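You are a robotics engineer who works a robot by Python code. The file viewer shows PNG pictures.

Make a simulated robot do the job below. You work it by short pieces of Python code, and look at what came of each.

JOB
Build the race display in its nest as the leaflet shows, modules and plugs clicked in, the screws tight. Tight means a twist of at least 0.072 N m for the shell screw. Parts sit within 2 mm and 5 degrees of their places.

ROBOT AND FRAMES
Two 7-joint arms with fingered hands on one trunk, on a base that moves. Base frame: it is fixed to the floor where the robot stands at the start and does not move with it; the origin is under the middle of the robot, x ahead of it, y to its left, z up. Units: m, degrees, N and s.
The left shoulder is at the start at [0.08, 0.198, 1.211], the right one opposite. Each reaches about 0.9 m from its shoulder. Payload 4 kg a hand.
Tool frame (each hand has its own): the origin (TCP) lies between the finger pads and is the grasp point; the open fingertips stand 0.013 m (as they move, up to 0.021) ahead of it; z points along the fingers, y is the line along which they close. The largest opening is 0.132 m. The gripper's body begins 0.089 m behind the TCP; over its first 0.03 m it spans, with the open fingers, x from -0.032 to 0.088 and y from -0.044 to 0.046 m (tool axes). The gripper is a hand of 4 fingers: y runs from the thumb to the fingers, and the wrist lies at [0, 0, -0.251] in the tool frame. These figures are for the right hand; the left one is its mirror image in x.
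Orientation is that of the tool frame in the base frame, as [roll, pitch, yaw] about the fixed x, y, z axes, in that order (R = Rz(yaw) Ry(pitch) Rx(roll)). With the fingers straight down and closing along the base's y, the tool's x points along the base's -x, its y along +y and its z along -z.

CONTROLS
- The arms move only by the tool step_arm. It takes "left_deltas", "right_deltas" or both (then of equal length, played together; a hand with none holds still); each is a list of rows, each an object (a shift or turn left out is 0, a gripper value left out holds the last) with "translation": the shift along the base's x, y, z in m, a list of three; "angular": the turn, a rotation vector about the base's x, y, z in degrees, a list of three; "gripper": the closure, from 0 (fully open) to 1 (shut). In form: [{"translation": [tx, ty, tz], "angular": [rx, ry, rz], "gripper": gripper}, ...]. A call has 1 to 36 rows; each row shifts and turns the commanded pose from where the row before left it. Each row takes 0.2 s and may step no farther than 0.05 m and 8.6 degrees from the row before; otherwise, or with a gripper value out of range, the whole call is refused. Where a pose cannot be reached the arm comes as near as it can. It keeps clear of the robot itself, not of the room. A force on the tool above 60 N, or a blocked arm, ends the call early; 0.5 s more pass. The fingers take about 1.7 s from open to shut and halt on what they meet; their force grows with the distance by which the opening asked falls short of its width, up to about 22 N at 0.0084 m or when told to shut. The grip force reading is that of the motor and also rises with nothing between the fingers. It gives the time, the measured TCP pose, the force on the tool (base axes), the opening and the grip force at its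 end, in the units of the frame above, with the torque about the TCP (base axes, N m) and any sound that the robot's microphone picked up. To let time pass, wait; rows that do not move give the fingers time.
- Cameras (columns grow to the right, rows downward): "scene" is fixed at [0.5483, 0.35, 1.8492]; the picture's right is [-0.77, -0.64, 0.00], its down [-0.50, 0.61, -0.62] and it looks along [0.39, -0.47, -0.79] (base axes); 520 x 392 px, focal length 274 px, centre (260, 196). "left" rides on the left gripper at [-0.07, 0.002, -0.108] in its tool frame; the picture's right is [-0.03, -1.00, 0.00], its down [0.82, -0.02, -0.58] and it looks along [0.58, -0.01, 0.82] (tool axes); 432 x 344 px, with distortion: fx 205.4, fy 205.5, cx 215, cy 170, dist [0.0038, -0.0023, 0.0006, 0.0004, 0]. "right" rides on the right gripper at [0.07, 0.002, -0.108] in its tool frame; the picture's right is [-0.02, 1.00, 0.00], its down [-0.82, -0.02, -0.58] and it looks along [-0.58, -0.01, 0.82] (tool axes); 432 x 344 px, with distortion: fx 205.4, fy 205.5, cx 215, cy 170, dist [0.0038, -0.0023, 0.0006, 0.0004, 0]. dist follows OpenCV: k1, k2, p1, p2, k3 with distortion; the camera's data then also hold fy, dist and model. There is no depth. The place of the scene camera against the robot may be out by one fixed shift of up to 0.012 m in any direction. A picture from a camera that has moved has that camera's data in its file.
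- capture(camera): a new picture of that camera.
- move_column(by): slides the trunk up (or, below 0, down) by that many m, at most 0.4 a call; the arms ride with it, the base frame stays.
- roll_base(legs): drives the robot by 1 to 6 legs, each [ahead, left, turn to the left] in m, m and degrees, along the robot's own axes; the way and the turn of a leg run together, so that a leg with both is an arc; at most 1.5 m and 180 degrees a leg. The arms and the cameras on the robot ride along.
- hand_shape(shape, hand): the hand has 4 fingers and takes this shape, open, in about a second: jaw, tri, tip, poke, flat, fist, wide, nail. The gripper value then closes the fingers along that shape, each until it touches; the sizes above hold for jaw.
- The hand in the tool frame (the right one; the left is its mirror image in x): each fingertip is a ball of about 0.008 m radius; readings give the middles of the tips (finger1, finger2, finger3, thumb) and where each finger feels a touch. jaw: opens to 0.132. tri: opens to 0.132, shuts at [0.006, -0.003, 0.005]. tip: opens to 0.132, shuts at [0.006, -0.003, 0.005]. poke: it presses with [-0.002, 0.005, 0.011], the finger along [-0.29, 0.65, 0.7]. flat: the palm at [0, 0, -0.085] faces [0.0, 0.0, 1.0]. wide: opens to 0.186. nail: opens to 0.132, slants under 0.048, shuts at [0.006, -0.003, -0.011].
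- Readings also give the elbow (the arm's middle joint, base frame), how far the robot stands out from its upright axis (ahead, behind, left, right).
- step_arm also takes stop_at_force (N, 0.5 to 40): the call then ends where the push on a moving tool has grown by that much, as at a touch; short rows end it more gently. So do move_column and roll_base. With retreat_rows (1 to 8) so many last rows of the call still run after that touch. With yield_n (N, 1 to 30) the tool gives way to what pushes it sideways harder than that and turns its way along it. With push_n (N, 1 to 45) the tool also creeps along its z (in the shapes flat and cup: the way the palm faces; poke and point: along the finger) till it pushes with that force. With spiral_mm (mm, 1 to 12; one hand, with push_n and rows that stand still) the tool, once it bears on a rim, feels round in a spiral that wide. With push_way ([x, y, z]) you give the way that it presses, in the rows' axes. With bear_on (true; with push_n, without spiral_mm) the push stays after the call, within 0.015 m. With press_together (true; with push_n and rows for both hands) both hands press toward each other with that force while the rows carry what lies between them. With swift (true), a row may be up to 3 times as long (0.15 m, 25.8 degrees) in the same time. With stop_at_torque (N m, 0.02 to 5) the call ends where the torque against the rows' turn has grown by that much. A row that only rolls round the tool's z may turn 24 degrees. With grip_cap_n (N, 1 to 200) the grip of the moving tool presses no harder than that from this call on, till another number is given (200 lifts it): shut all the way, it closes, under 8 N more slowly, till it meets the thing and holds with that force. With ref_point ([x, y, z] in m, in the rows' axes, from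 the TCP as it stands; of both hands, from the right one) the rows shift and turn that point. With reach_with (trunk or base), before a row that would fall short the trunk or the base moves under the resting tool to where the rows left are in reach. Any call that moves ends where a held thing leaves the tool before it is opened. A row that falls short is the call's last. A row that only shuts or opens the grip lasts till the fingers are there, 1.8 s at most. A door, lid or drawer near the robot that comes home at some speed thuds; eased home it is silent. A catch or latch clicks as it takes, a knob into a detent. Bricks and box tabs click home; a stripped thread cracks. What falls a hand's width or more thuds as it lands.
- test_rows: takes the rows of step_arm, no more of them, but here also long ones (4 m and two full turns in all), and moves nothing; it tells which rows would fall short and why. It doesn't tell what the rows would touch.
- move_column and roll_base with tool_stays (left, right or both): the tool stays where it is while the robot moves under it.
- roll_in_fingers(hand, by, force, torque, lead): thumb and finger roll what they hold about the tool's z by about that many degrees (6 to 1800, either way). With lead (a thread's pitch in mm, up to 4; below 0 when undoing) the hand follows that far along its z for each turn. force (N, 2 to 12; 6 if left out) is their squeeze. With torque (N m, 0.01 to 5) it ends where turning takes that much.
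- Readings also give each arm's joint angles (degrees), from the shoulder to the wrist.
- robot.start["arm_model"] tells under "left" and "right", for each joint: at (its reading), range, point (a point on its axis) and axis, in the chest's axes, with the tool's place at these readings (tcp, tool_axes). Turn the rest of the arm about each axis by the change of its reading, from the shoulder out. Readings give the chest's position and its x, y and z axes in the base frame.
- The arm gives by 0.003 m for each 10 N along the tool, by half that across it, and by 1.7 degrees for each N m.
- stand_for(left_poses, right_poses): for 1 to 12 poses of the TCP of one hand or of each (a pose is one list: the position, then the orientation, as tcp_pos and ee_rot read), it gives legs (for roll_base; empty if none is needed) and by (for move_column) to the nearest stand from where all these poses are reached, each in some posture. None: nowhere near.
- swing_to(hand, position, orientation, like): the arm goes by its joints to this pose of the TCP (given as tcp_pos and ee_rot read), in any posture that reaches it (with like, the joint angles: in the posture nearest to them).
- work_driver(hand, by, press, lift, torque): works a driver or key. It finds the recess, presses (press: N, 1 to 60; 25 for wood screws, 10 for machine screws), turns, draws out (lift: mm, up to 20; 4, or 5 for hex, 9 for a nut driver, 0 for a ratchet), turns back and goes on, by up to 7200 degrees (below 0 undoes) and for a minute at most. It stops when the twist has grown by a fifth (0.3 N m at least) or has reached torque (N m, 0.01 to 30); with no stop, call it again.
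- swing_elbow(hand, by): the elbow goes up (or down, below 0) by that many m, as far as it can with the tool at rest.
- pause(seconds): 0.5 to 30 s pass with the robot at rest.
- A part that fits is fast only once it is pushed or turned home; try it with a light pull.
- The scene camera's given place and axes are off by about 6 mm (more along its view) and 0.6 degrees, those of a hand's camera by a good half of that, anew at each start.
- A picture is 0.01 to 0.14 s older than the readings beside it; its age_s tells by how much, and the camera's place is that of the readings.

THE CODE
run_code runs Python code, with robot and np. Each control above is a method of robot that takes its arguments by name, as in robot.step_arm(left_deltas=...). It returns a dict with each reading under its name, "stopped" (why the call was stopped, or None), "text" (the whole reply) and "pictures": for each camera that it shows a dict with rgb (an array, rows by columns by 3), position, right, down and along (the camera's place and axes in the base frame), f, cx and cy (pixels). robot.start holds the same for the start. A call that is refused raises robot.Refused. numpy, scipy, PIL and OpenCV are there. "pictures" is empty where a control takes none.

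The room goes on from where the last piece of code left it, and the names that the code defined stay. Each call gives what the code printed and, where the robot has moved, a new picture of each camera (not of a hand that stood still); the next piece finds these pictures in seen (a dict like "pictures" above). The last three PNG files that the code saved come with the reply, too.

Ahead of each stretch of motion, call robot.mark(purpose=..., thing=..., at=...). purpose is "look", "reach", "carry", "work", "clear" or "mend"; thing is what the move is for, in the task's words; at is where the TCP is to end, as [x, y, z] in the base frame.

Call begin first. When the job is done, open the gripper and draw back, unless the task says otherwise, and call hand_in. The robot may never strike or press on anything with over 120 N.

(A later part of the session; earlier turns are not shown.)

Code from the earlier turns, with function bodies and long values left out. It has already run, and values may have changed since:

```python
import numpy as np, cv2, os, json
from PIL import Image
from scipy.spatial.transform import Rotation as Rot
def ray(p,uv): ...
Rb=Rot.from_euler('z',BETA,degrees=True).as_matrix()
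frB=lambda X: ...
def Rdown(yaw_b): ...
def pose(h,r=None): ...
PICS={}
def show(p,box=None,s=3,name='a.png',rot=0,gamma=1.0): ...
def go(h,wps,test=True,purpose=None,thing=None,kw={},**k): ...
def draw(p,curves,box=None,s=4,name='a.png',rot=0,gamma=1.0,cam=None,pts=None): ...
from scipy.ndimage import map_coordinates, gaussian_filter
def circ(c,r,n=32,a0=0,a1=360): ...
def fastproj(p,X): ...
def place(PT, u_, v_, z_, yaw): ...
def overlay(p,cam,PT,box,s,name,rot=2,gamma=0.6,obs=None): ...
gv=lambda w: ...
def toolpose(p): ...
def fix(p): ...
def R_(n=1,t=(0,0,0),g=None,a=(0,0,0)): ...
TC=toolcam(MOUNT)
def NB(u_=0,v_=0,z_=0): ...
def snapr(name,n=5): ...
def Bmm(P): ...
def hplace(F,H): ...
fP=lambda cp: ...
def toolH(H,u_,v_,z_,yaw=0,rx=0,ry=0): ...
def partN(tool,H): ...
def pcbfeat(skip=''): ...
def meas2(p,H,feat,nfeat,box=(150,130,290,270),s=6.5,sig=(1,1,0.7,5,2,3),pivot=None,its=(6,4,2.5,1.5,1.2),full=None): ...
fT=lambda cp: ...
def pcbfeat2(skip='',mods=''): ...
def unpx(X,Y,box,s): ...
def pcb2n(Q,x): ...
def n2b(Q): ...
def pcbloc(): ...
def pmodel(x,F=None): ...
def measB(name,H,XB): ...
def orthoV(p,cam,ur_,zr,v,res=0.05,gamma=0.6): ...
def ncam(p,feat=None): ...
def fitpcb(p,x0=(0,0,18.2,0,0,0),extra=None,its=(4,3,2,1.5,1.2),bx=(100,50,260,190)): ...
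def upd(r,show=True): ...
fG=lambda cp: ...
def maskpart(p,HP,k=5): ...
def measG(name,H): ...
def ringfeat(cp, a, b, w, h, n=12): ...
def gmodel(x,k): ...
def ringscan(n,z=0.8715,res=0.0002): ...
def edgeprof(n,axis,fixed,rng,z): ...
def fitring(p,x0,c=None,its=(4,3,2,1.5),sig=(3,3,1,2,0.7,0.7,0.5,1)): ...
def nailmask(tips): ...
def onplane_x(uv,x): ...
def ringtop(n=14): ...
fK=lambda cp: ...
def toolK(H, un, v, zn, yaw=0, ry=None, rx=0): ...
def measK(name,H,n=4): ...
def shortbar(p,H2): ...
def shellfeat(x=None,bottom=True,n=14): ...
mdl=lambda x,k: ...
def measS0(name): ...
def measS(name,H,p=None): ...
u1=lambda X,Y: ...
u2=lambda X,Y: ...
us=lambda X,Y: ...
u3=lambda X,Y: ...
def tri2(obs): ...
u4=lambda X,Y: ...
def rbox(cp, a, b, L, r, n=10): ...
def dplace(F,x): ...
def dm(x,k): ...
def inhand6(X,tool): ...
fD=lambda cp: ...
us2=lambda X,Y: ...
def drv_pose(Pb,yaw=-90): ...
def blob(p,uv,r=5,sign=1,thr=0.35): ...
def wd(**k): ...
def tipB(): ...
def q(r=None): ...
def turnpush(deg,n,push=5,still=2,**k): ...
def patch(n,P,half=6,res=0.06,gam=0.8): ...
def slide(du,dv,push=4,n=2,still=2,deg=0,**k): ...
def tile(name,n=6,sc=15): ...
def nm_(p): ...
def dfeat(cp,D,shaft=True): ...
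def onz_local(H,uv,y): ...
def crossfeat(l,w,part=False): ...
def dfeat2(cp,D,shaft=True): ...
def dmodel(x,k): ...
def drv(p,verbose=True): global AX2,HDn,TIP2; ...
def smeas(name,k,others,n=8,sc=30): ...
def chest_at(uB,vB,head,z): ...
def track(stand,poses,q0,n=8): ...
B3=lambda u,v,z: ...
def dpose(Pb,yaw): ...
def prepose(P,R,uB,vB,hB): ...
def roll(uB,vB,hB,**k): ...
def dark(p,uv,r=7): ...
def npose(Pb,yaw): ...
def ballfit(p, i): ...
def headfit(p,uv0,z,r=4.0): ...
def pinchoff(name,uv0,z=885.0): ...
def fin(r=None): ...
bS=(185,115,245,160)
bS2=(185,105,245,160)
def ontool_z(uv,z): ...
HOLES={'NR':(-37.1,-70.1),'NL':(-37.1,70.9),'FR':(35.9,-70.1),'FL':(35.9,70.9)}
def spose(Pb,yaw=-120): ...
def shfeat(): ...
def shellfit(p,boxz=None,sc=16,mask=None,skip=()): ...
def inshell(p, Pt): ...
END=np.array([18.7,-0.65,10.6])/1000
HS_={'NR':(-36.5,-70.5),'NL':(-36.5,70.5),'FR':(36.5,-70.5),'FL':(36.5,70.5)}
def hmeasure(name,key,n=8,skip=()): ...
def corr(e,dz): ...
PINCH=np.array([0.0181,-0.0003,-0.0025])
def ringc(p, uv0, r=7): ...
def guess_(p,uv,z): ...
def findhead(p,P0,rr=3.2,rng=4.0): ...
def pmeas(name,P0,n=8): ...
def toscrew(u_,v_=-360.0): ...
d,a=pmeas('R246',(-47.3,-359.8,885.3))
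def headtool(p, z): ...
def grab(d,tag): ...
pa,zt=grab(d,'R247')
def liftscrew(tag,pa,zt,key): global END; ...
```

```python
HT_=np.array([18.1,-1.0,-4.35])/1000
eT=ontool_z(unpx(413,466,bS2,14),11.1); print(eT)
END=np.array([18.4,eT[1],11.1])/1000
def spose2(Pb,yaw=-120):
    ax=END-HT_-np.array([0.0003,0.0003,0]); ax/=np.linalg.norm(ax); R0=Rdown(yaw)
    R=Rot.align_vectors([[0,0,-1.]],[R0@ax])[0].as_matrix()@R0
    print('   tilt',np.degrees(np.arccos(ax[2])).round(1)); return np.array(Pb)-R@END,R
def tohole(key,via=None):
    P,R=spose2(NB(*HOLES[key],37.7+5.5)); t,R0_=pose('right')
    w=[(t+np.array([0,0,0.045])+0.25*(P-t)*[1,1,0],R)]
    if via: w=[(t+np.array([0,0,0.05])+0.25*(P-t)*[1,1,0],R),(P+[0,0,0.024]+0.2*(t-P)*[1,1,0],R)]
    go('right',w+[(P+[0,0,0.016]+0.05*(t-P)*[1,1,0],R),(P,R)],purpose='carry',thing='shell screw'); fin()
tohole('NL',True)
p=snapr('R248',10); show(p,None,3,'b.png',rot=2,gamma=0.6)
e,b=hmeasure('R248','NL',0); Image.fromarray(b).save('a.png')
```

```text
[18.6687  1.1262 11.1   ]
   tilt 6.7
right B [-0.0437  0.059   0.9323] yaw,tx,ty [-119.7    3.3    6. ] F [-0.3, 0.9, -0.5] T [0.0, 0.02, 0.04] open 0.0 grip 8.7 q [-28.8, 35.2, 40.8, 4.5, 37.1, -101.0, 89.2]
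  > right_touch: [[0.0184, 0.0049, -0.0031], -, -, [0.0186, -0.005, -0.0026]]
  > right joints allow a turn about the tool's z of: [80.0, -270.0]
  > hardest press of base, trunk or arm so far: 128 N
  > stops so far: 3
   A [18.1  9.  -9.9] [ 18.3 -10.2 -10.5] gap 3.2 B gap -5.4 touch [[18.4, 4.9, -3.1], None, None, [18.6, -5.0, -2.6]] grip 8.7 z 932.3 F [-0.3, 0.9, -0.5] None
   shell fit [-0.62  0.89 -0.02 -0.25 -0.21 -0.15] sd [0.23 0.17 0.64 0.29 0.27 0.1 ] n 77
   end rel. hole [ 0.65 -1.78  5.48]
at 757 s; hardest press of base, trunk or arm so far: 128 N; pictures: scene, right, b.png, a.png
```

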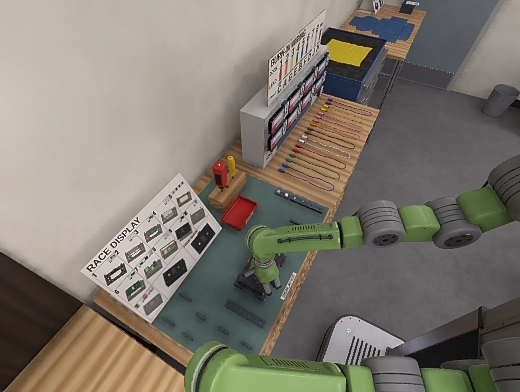

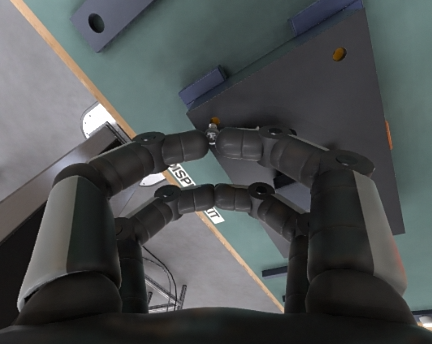

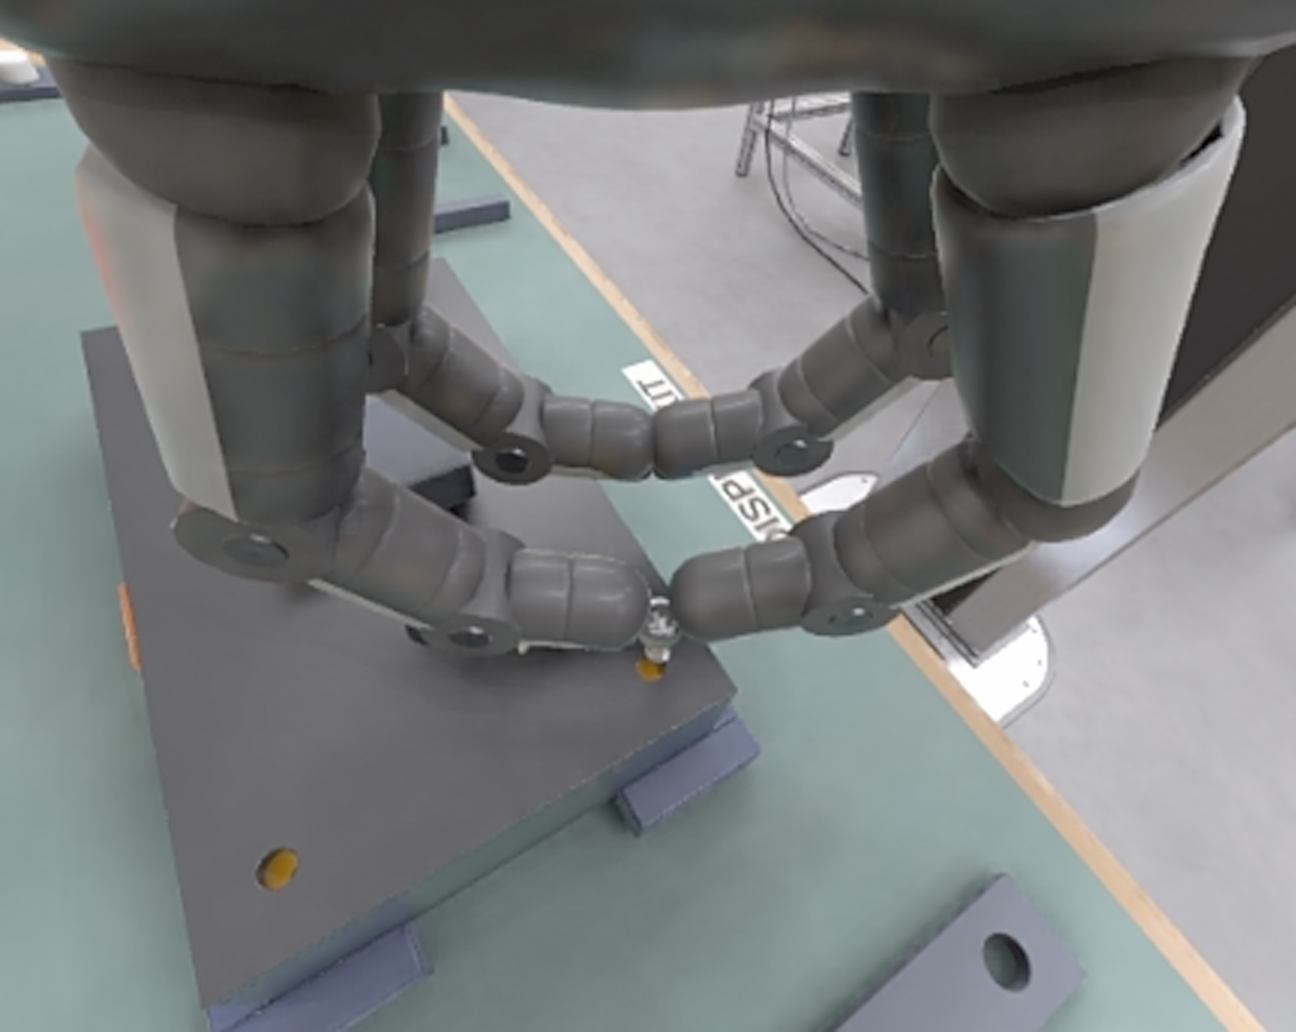

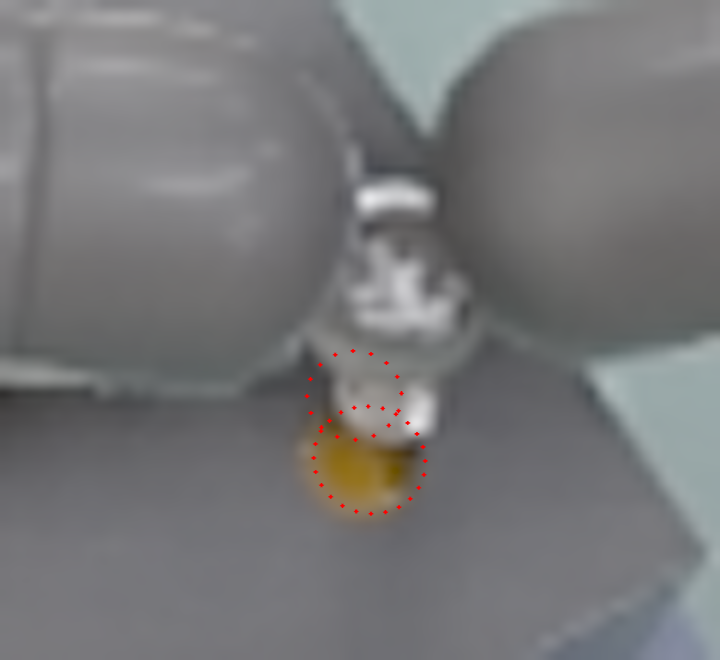

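```python
eT=ontool_z(unpx(385,395,bS2,12),11.1); h=headtool(PICS['R248'],-4.35); print(eT,h)
END=np.array([18.4,eT[1],11.1])/1000; HT_=h/1000
e,b=hmeasure('R248','NL',0)
t,R0_=pose('right'); Pe=t+R0_@END+Rb@np.array([-e[0],-e[1],-(e[2]-3.0)])/1000
P,R=spose2(Pe); go('right',[(P,R)],n=4); fin()
e,b=hmeasure('R249','NL'); Image.fromarray(b).save('a.png')
```

```text
[18.479  -0.4601 11.1   ] [18.3  -0.9  -4.35]
   shell fit [-0.62  0.89 -0.02 -0.25 -0.21 -0.15] sd [0.23 0.17 0.64 0.29 0.27 0.1 ] n 77
   end rel. hole [-0.72 -1.    5.68]
   tilt 0.9
right B [-0.0425  0.0601  0.931 ] yaw,tx,ty [-120.     1.2    0. ] F [0.0, -0.2, 0.8] T [-0.02, 0.01, -0.02] open 0.0 grip 8.9 q [-31.1, 26.1, 44.7, 15.9, 33.5, -103.8, 93.6]
  > right_touch: [[0.0182, 0.0038, -0.0034], -, -, [0.0172, -0.005, -0.0025]]
  > right joints allow a turn about the tool's z of: [80.0, -270.0]
  > hardest press of base, trunk or arm so far: 128 N
  > stops so far: 3
   A [18.1  9.  -9.9] [ 18.3 -10.2 -10.5] gap 3.2 B gap -5.4 touch [[18.2, 3.8, -3.4], None, None, [17.2, -5.0, -2.5]] grip 8.9 z 931.0 F [0.0, -0.2, 0.8] None
   shell fit [-0.3   1.26  0.15 -0.26 -0.22 -0.29] sd [0.22 0.17 0.52 0.28 0.26 0.1 ] n 73
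   end rel. hole [ 0.07 -0.31  4.31]
at 758 s; hardest press of base, trunk or arm so far: 128 N; pictures: scene, right, a.png
```

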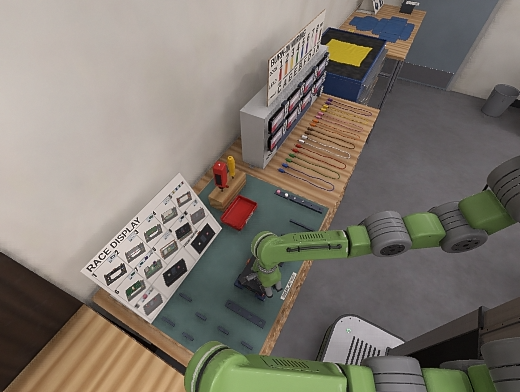

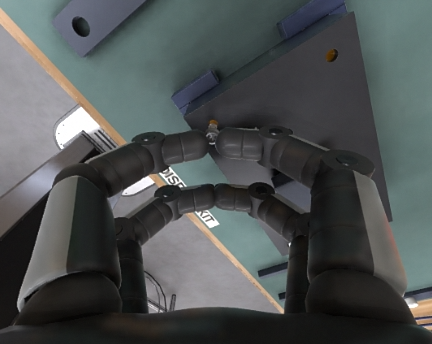

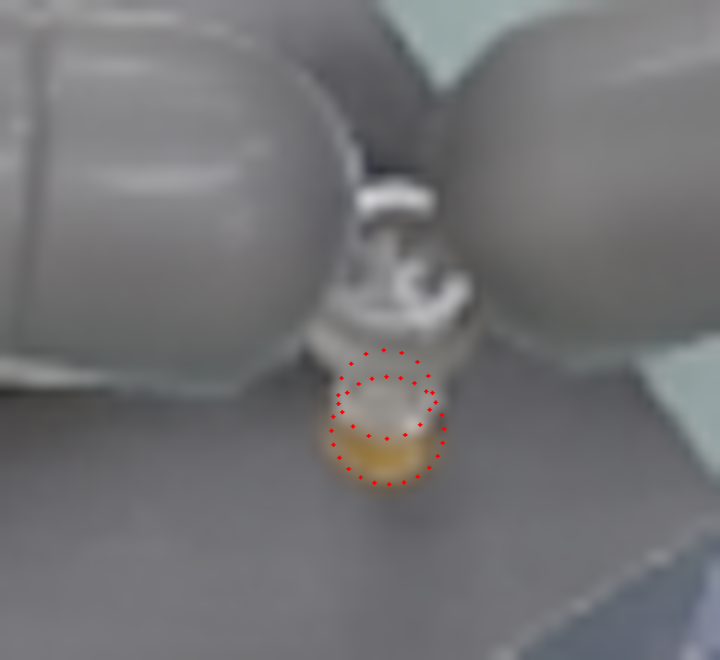

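```python
def insert(e,name,key,skip=()):
    z0=pose('right')[0][2]; n=int(e[2]+7.2+3.5)
    r=upd(robot.step_arm(right_deltas=R_(1,[-e[0]*0.6e-3,-e[1]*0.6e-3,-0.001])+R_(n,[0,0,-0.001]),stop_at_force=2.2),False); fin(); print('went',round((z0-pose('right')[0][2])*1000,1))
    e,b=hmeasure(name,key,6,skip); Image.fromarray(b).save('a.png'); return e
e=insert(e,'R250','NL')
```

```text
STOPPED: stopped in row 10 (right hand): the force on the tool changed by as much as was asked; the commanded pose now lies on the row's line, as far along as the tool got
   A [18.1  9.  -9.9] [ 18.7 -10.3 -11.6] gap 3.3 B gap -5.4 touch [[20.2, 3.7, -3.6], None, None, [18.9, -5.2, -3.7]] grip 8.5 z 920.8 F [0.6, -0.6, 0.1] None
went 10.2
   shell fit [-0.44  1.28 -0.04 -0.16 -0.04 -0.27] sd [0.3  0.18 0.72 0.29 0.27 0.12] n 72
   end rel. hole [ 1.08  0.35 -4.65]
at 761 s; hardest press of base, trunk or arm so far: 128 N; pictures: scene, right, a.png
```

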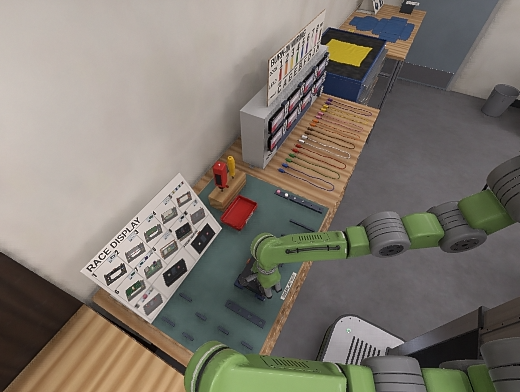

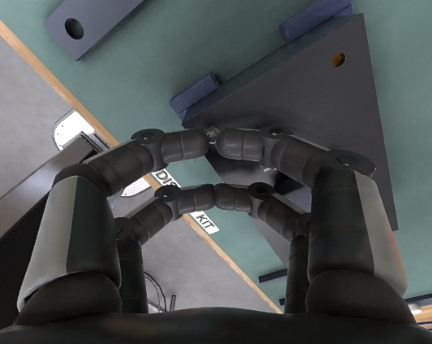

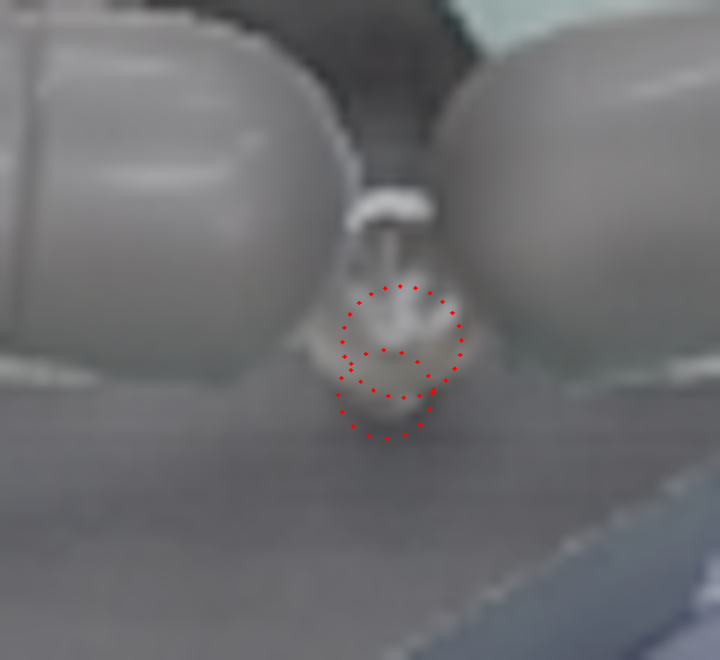

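```python
def settle(e,name,key,k=0.6,skip=()):
    z0=pose('right')[0][2]
    r=upd(robot.step_arm(right_deltas=R_(2,[-e[0]*k/2000,-e[1]*k/2000,0])+R_(4),push_n=2.5)); fin(); print('went',round((z0-pose('right')[0][2])*1000,1))
    e,b=hmeasure(name,key,6,skip); Image.fromarray(b).save('a.png'); return e
e=settle(e,'R251','NL',0.9)
```

```text
A [ 18.4   9.1 -10.9] [ 18.7 -10.3 -11.6] gap 3.4 B gap -5.4 touch [[19.6, 2.8, -3.7], None, None, [18.6, -5.1, -3.6]] grip 9.3 z 921.3 F [0.3, 1.1, 2.3] [0.46, -0.15, 2.69]
went -0.5
   shell fit [-0.71  1.84 -0.11 -0.18 -0.05 -0.3 ] sd [0.29 0.17 0.71 0.28 0.26 0.12] n 75
   end rel. hole [ 0.06  0.11 -4.6 ]
at 762 s; hardest press of base, trunk or arm so far: 128 N; pictures: scene, a.png
```

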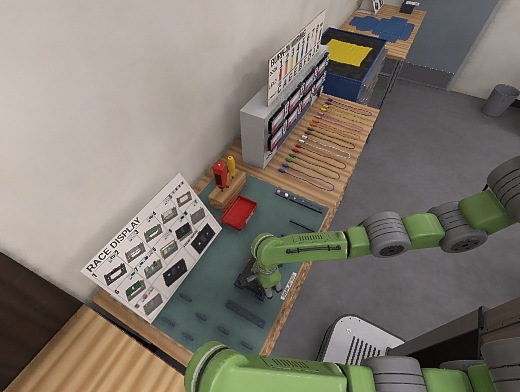

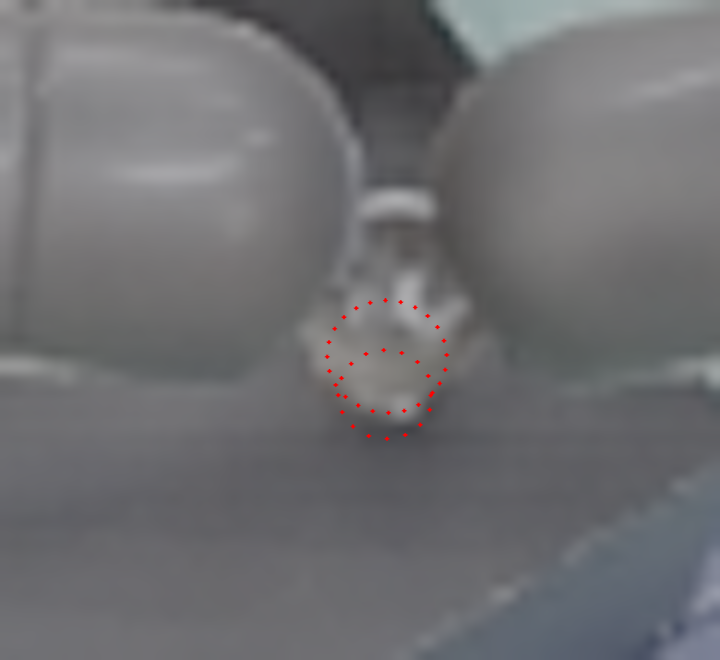

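```python
def headheight(name,key,uv,skip=()):
    p=PICS[name]; c,M,o=shellfit(p,skip=(key,)+tuple(skip)); O,Q=p['shell']
    d=ray(c,uv)[0]@Q; o_=(c['position']-O)@Q*1000; h=np.array(HS_[key])
    s_=((h-o_[:2])@d[:2])/(d[:2]@d[:2]); P=o_+d*s_; print('   head top if upright',(P-[*h,0]).round(2))
headheight('R245','NR',unpx(582,312,(170,105,260,165),12))
headheight('R251','NL',unpx(400,275,bS2,12))
p=snapr('R252',16); show(p,(190,115,235,155),22,'a.png',rot=2,gamma=0.55); show(PICS['R244'],(190,115,235,155),22,'b.png',rot=2,gamma=0.55)
```

```text
shell fit [ 0.05  0.52 -0.46 -0.3  -0.08 -0.2 ] sd [0.14 0.18 0.32 0.28 0.23 0.14] n 77
   head top if upright [ 0.73 -0.49  8.58]
   shell fit [-0.71  1.84 -0.11 -0.18 -0.05 -0.3 ] sd [0.29 0.17 0.71 0.28 0.26 0.12] n 75
   head top if upright [-0.36  0.25  9.47]
at 762 s; hardest press of base, trunk or arm so far: 128 N; pictures: a.png, b.png
```

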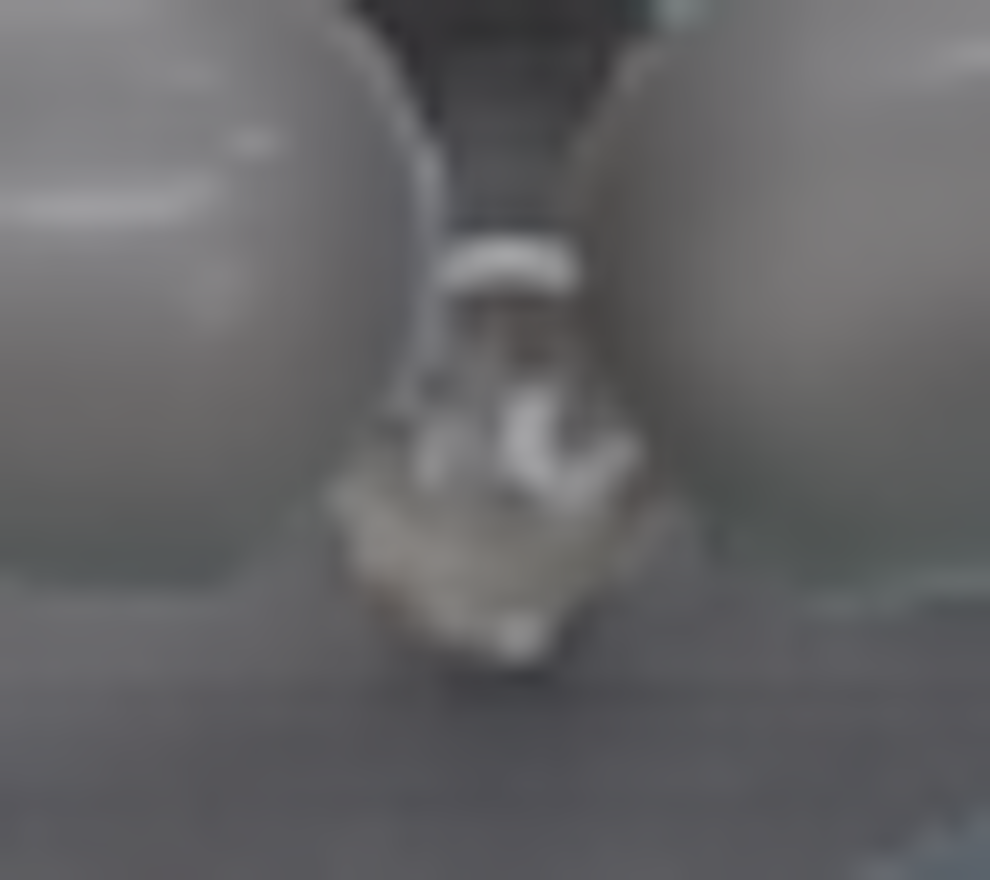

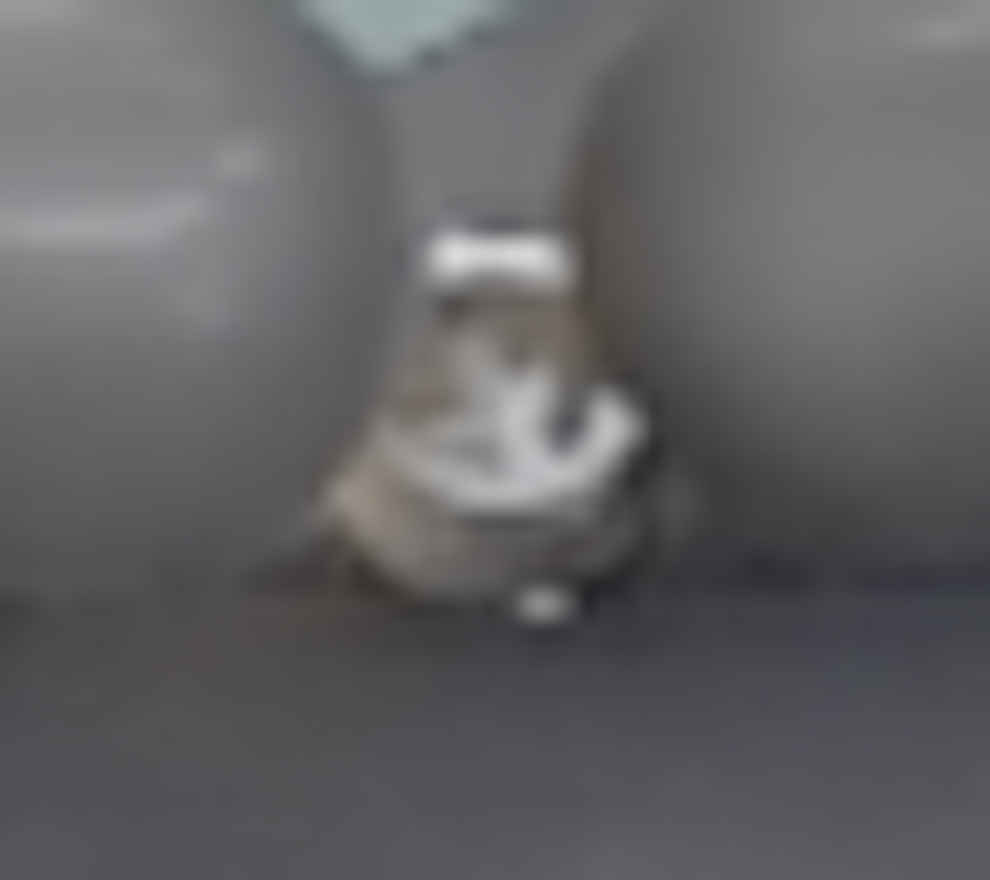

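```python
INS=np.array([0.65,-0.45,0])
e=settle(e-INS,'R253','NL',1.3)
```

```text
A [ 18.4   9.1 -10.9] [ 18.7 -10.3 -11.6] gap 3.4 B gap -5.4 touch [[19.4, 3.6, -3.8], None, None, [18.7, -5.4, -4.3]] grip 8.9 z 922.0 F [-0.9, -0.6, 2.7] [0.0, 0.48, 2.75]
went -0.7
   shell fit [-0.26  1.76  0.2  -0.22 -0.15 -0.25] sd [0.32 0.17 0.72 0.28 0.27 0.12] n 74
   end rel. hole [ 0.55 -0.67 -4.72]
at 764 s; hardest press of base, trunk or arm so far: 128 N; pictures: scene, a.png
```

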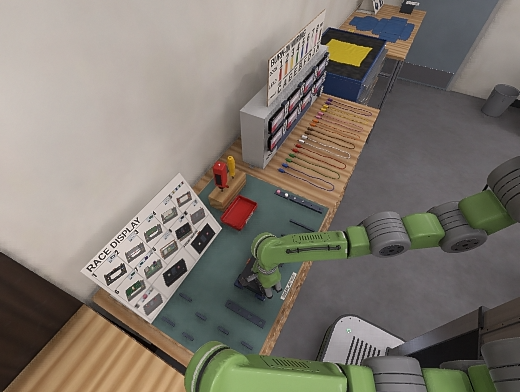

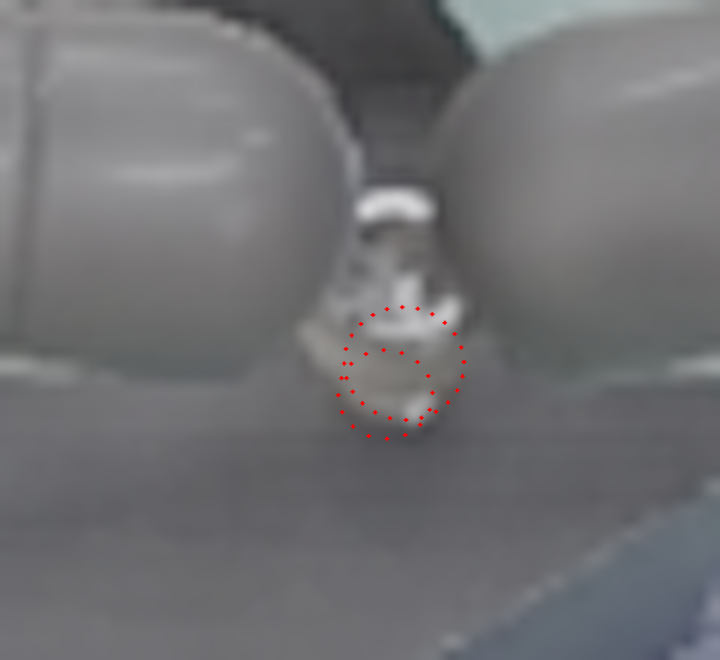

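```python
def circle(c,rad,push=1.8,n=8,a0=0,turns=1.0):
    pts=[np.array([0,0.])]+[np.array(c)+rad*np.array([np.cos(a),np.sin(a)]) for a in np.radians(a0)+np.linspace(0,2*np.pi*turns,int(n*turns)+1)]+[np.array(c)]
    rows=sum([R_(1,[*(pts[i+1]-pts[i])/1000,0]) for i in range(len(pts)-1)],[])+R_(2)
    z0=pose('right')[0][2]; r=upd(robot.step_arm(right_deltas=rows,push_n=push)); fin(); print('went',round((z0-pose('right')[0][2])*1000,1))
circle((-0.4,0.5),1.1,a0=-50)
e,b=hmeasure('R254','NL',6); Image.fromarray(b).save('a.png')
```

```text
A [ 17.8   9.  -10. ] [ 18.   -9.6 -11.2] gap 2.6 B gap -5.4 touch [[20.4, 4.9, -2.7], None, None, [19.2, -4.9, -2.8]] grip 8.8 z 918.5 F [0.0, -4.3, 1.6] [0.25, -3.52, 1.25]
went 3.5
   shell fit [-0.7   0.83  0.05 -0.21 -0.1  -0.23] sd [0.28 0.15 0.69 0.26 0.26 0.11] n 76
   end rel. hole [ 0.39 -1.36 -7.55]
at 767 s; hardest press of base, trunk or arm so far: 128 N; pictures: scene, a.png
```

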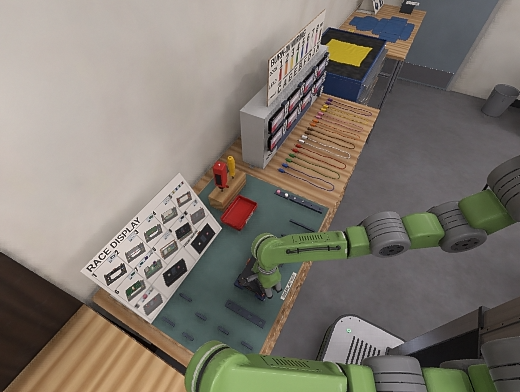

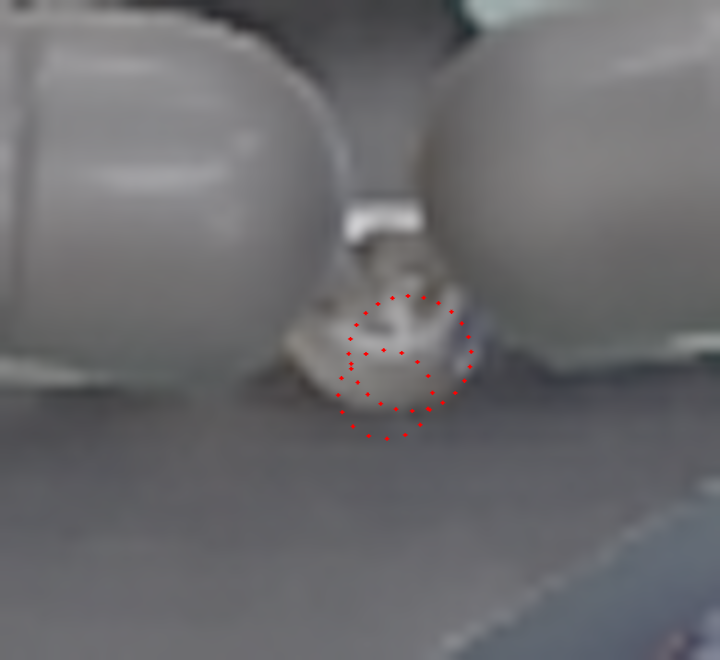

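```python
def letgo(name,key,skip=()):
    robot.mark(purpose='clear',thing='shell screw',at=[float(x) for x in pose('right')[0]+np.array([0,0,0.025])])
    r=upd(robot.step_arm(right_deltas=R_(1,[0,0,0.0005],g=gv(0.02))+R_(1,g=gv(0.02)))); fin()
    p=snapr(name,6); c,M,o=shellfit(p,skip=(key,)+tuple(skip)); P0=Bmm(p['shell'][0]+p['shell'][1]@np.array([*HS_[key],8.4])/1000)
    S_,sc_=findhead(p,P0,rng=3); print('   head off the hole if 8.4 high',(S_-P0).round(2),round(sc_))
    show(p,(170,105,260,165),12,'b.png',rot=2,gamma=0.5)
letgo('R255','NL')
```

```text
A [ 17.5  17.7 -10.6] [ 18.2 -18.  -11. ] gap 19.7 B gap 20.2 touch [None, [-24.1, 42.0, -10.7], None, None] grip 0.1 z 917.0 F [0.0, 0.2, 1.2] None
   shell fit [-0.1   0.64 -0.16 -0.21 -0.02 -0.15] sd [0.3  0.16 0.7  0.27 0.26 0.11] n 73
   head off the hole if 8.4 high [1.  0.3 0. ] 87
at 768 s; hardest press of base, trunk or arm so far: 128 N; pictures: scene, right, b.png
```

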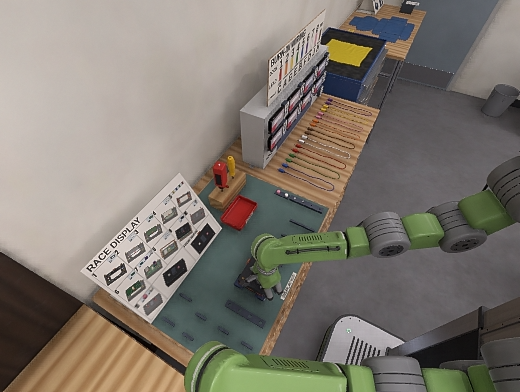

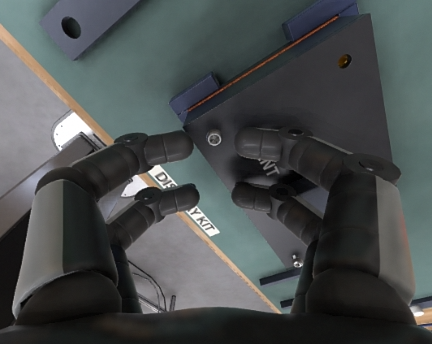

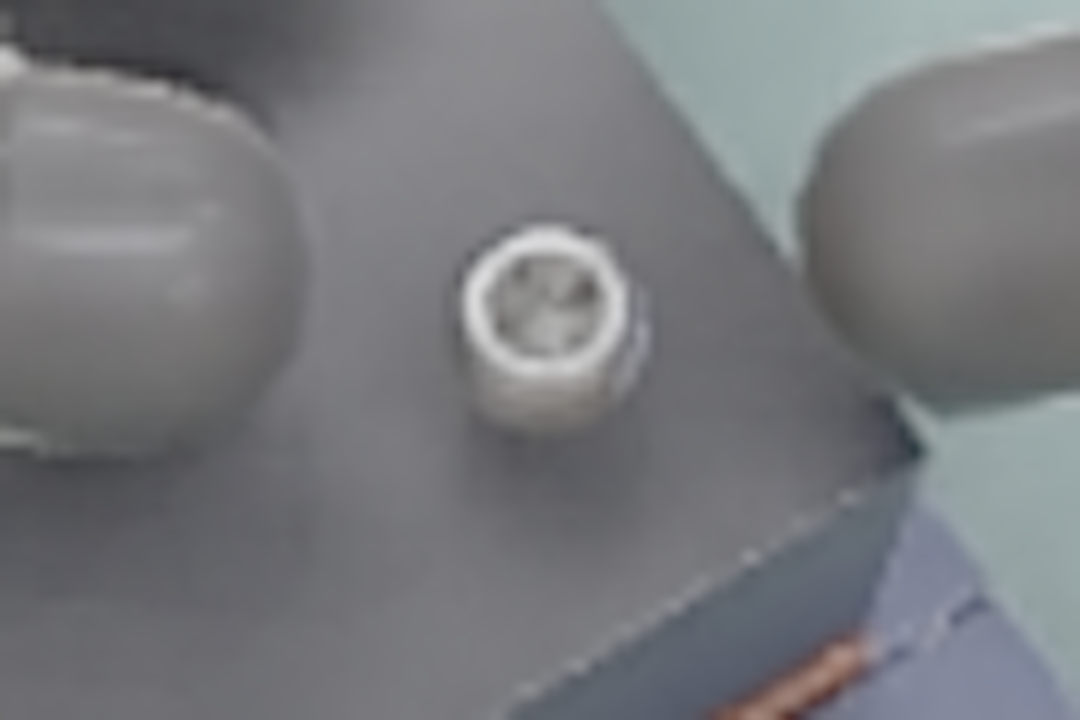

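```python
def toscrew(u_,v_=-360.0,up=0.028):
    P,R=npose(B3(u_-0.5,v_+0.2,893),-120); t,R0_=pose('right')
    go('right',[(t+[0,0,up],R),(t+np.array([0,0,up+0.004])+0.3*(P-t)*[1,1,0],R),(P+[0,0,0.025]+0.12*(t-P)*[1,1,0],R),(P,R)],purpose='reach',thing='shell screw')
toscrew(-7.9)
d,a=pmeas('R256',(-7.9,-360,885.3)); Image.fromarray(a).save('a.png')
```

```text
right B [-0.0177 -0.3779  0.8923] yaw,tx,ty [-119.9    0.2    0.1] F [-0.4, -0.6, -0.1] T [0.01, 0.0, 0.03] open 0.0199 grip 0.1 q [16.8, 16.3, 47.4, 22.2, 32.8, -103.8, 45.7]
  > right joints allow a turn about the tool's z of: [130.0, -220.0]
  > hardest press of base, trunk or arm so far: 128 N
  > stops so far: 3
   screw [  -8.  -361.6  885.3] score 121 pinch [  -7.9 -361.9  895. ] d [-0.1  0.3 -9.7]
at 772 s; hardest press of base, trunk or arm so far: 128 N; pictures: scene, right, a.png
```

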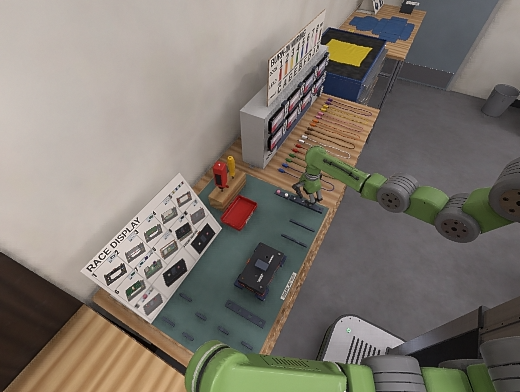

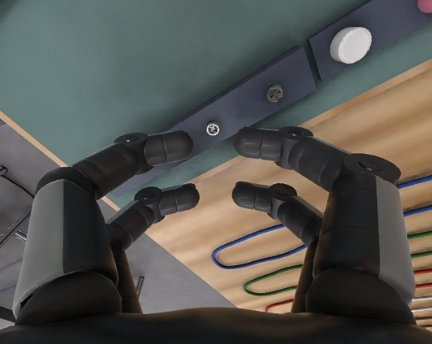

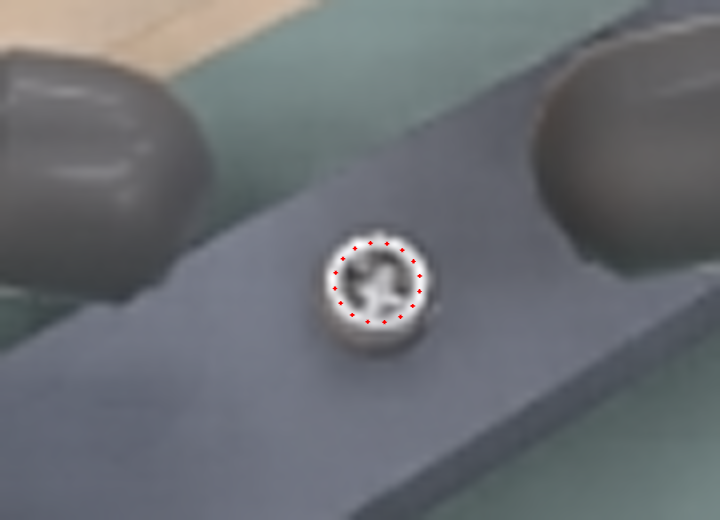

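```python
pa,zt=grab(d,'R257')
Image.fromarray(liftscrew('R257',pa,zt,'FR')).save('a.png')
```

```text
A [ 18.5  18.2 -11.1] [ 18.2 -18.  -11. ] gap 20.2 B gap 19.9 touch [[17.6, 15.7, -2.8], None, None, [18.6, -17.1, -3.4]] grip 0.1 z 878.5 F [-0.9, -0.5, 3.1] [-0.2, -0.06, 1.34]
   A [ 17.9   9.1 -12. ] [ 19.2 -10.8 -11.8] gap 3.9 B gap -4.3 touch [[17.7, 3.6, -6.0], None, None, [18.4, -5.0, -8.3]] grip 5.2 z 877.9 F [0.0, 0.4, 3.2] [0.1, 0.11, 2.96]
   head [17.2  -1.1  -7.49]
   A [ 17.2   9.  -10.7] [ 19.1  -9.7 -10.3] gap 2.7 B gap -3.7 touch [[18.8, 2.7, -4.2], None, None, [17.5, -4.7, -3.2]] grip 9.2 z 903.5 F [0.6, -0.5, 0.4] None
   head before [17.2  -1.1  -7.49] after [18.1  -1.   -7.49] slid 1.8
   END [17.5  -0.7   9.91]
at 778 s; hardest press of base, trunk or arm so far: 128 N; pictures: scene, right, a.png
```

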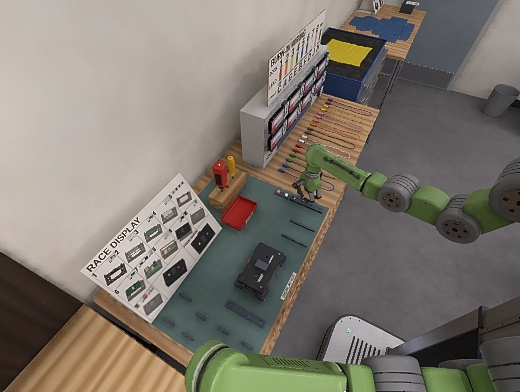

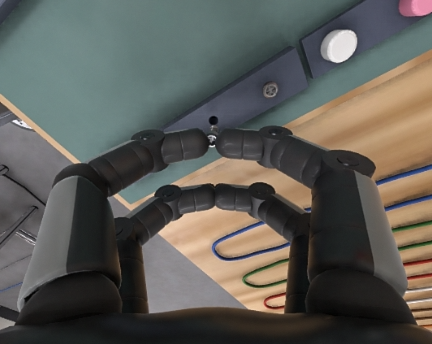

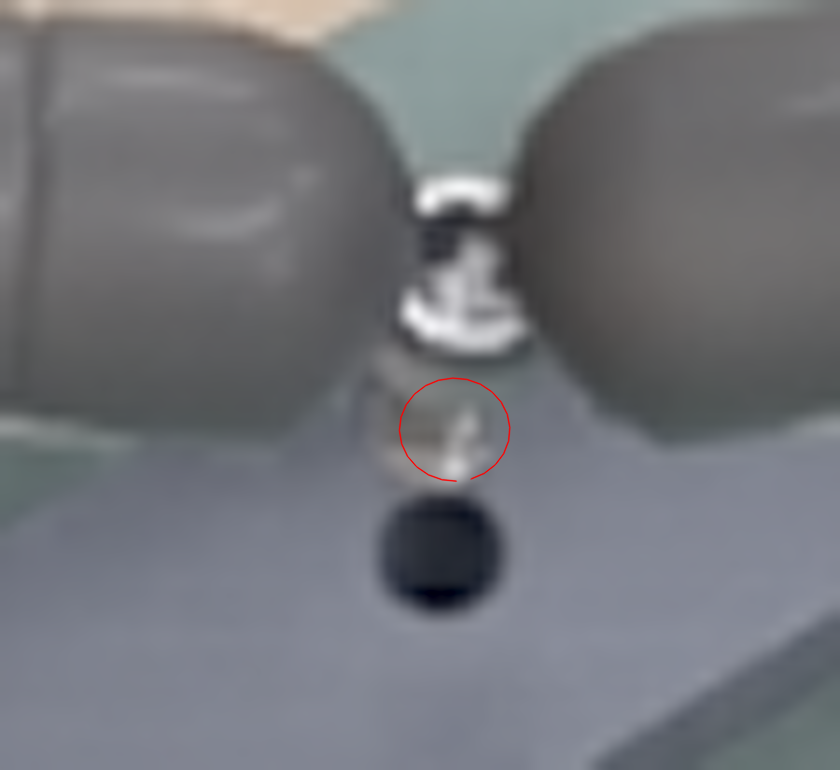

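```python
END=np.array([17.6,0.0,9.9])/1000; HT_=END-np.array([0.0003,0.0003,0.0156])
tohole('FR')
e,b=hmeasure('R258','FR',10,skip=('NR','NL')); 
Image.fromarray(np.hstack([b,draw(PICS['R258'],[],bS2,12,None,2,0.5)])).save('a.png')
```

```text
tilt 0.0
right B [ 0.0296 -0.081   0.9288] yaw,tx,ty [-120.1    0.1   -0.1] F [-0.1, 0.7, -0.7] T [0.05, -0.01, 0.0] open 0.0005 grip 9.0 q [-15.2, 31.6, 37.7, 16.0, 32.0, -102.7, 77.3]
  > right_touch: [[0.0179, 0.0032, -0.002], -, -, [0.0182, -0.0049, -0.0038]]
  > right joints allow a turn about the tool's z of: [90.0, -250.0]
  > hardest press of base, trunk or arm so far: 128 N
  > stops so far: 3
   A [ 17.2   9.  -10.7] [ 19.1  -9.7 -10.3] gap 2.7 B gap -3.7 touch [[17.9, 3.2, -2.0], None, None, [18.2, -4.9, -3.8]] grip 9.0 z 928.8 F [-0.1, 0.7, -0.7] None
   shell fit [ 0.68  0.85 -0.56 -0.09 -0.18  0.5 ] sd [0.22 0.25 0.53 0.31 0.28 0.26] n 43
   end rel. hole [-0.44 -0.8   4.13]
at 781 s; hardest press of base, trunk or arm so far: 128 N; pictures: scene, right, a.png
```

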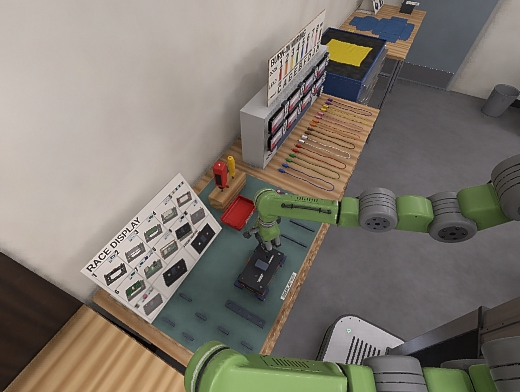

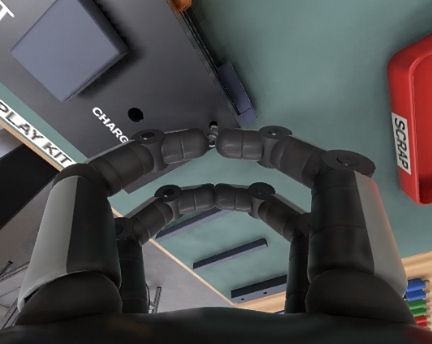

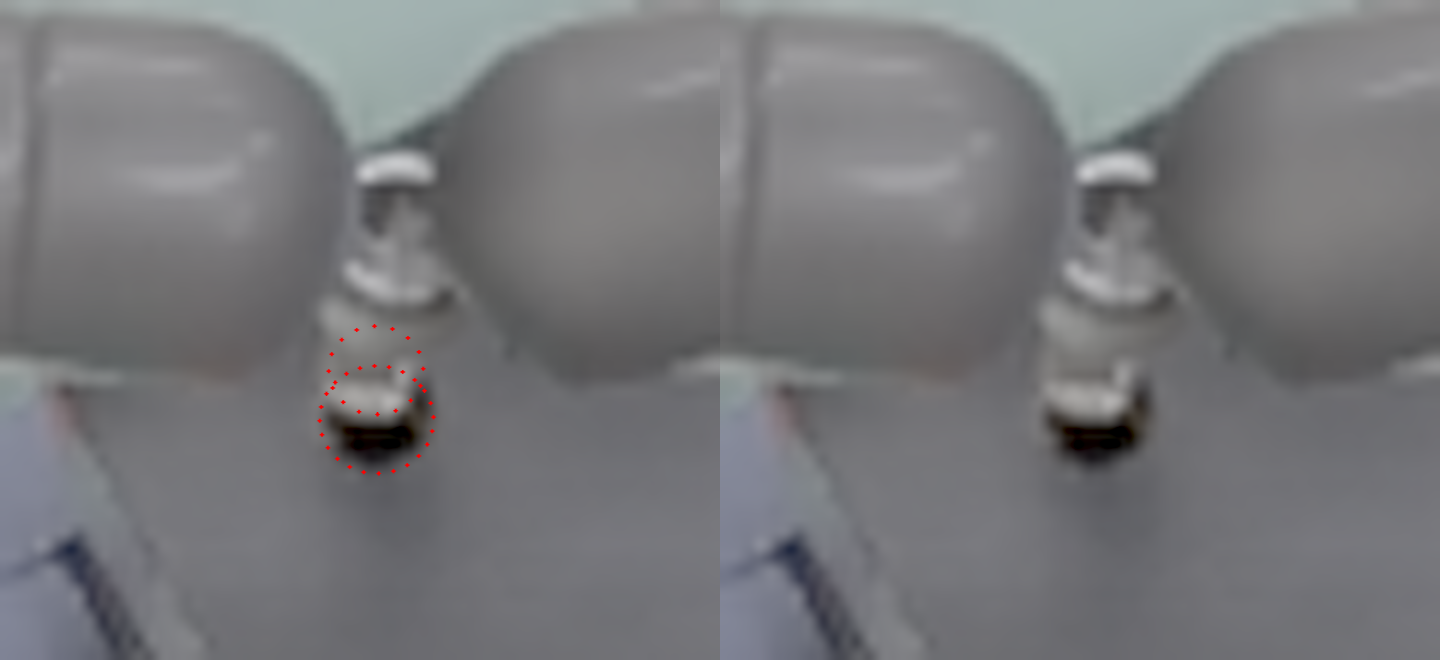

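```python
END=np.array([17.6,0.4,9.9])/1000
e=np.array([-0.1,-1.1,4.1])
e=insert(e,'R259','FR',skip=('NR','NL'))
```

```text
STOPPED: stopped in row 14 (right hand): the force on the tool changed by as much as was asked; the commanded pose now lies on the row's line, as far along as the tool got
   A [ 17.2   9.  -10.7] [ 19.5  -9.6 -10.8] gap 2.6 B gap -5.6 touch [[17.7, 3.7, -3.5], None, None, [18.8, -4.7, -3.4]] grip 8.6 z 918.6 F [2.4, 0.3, 0.3] None
went 10.2
   shell fit [-0.88  0.16 -0.38 -0.03 -0.07  0.38] sd [0.24 0.24 0.51 0.32 0.27 0.27] n 31
   end rel. hole [ 1.25 -0.65 -6.7 ]
at 785 s; hardest press of base, trunk or arm so far: 128 N; pictures: scene, right, a.png
```

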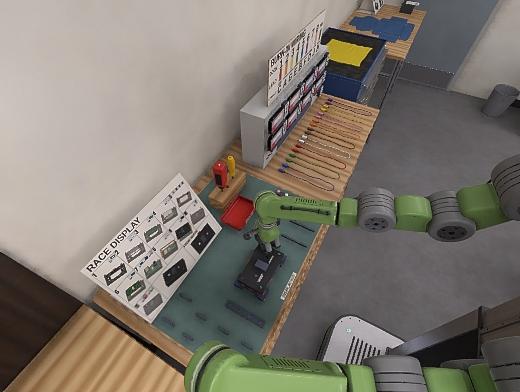

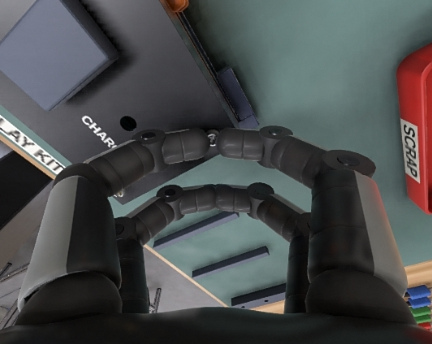

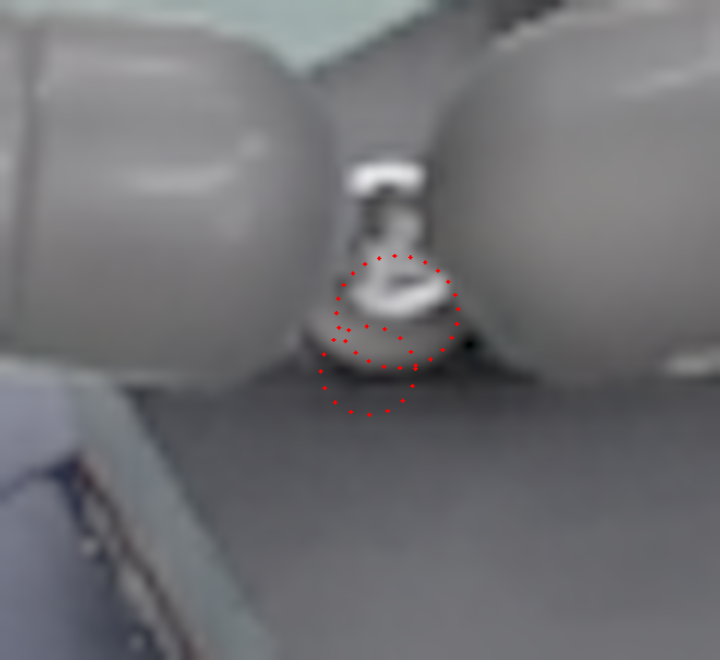

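```python
letgo('R260','FR',skip=('NR','NL'))
```

```text
A [ 17.6  17.8 -10.2] [ 19.1 -18.2 -11.2] gap 20.0 B gap 19.8 touch None grip 0.0 z 919.0 F [-0.1, -0.5, -0.2] None
   shell fit [ 0.15 -0.44 -0.74 -0.06 -0.09  0.14] sd [0.25 0.25 0.52 0.32 0.27 0.27] n 32
   head off the hole if 8.4 high [0.7 0.  0. ] 111
at 786 s; hardest press of base, trunk or arm so far: 128 N; pictures: scene, right, b.png
```

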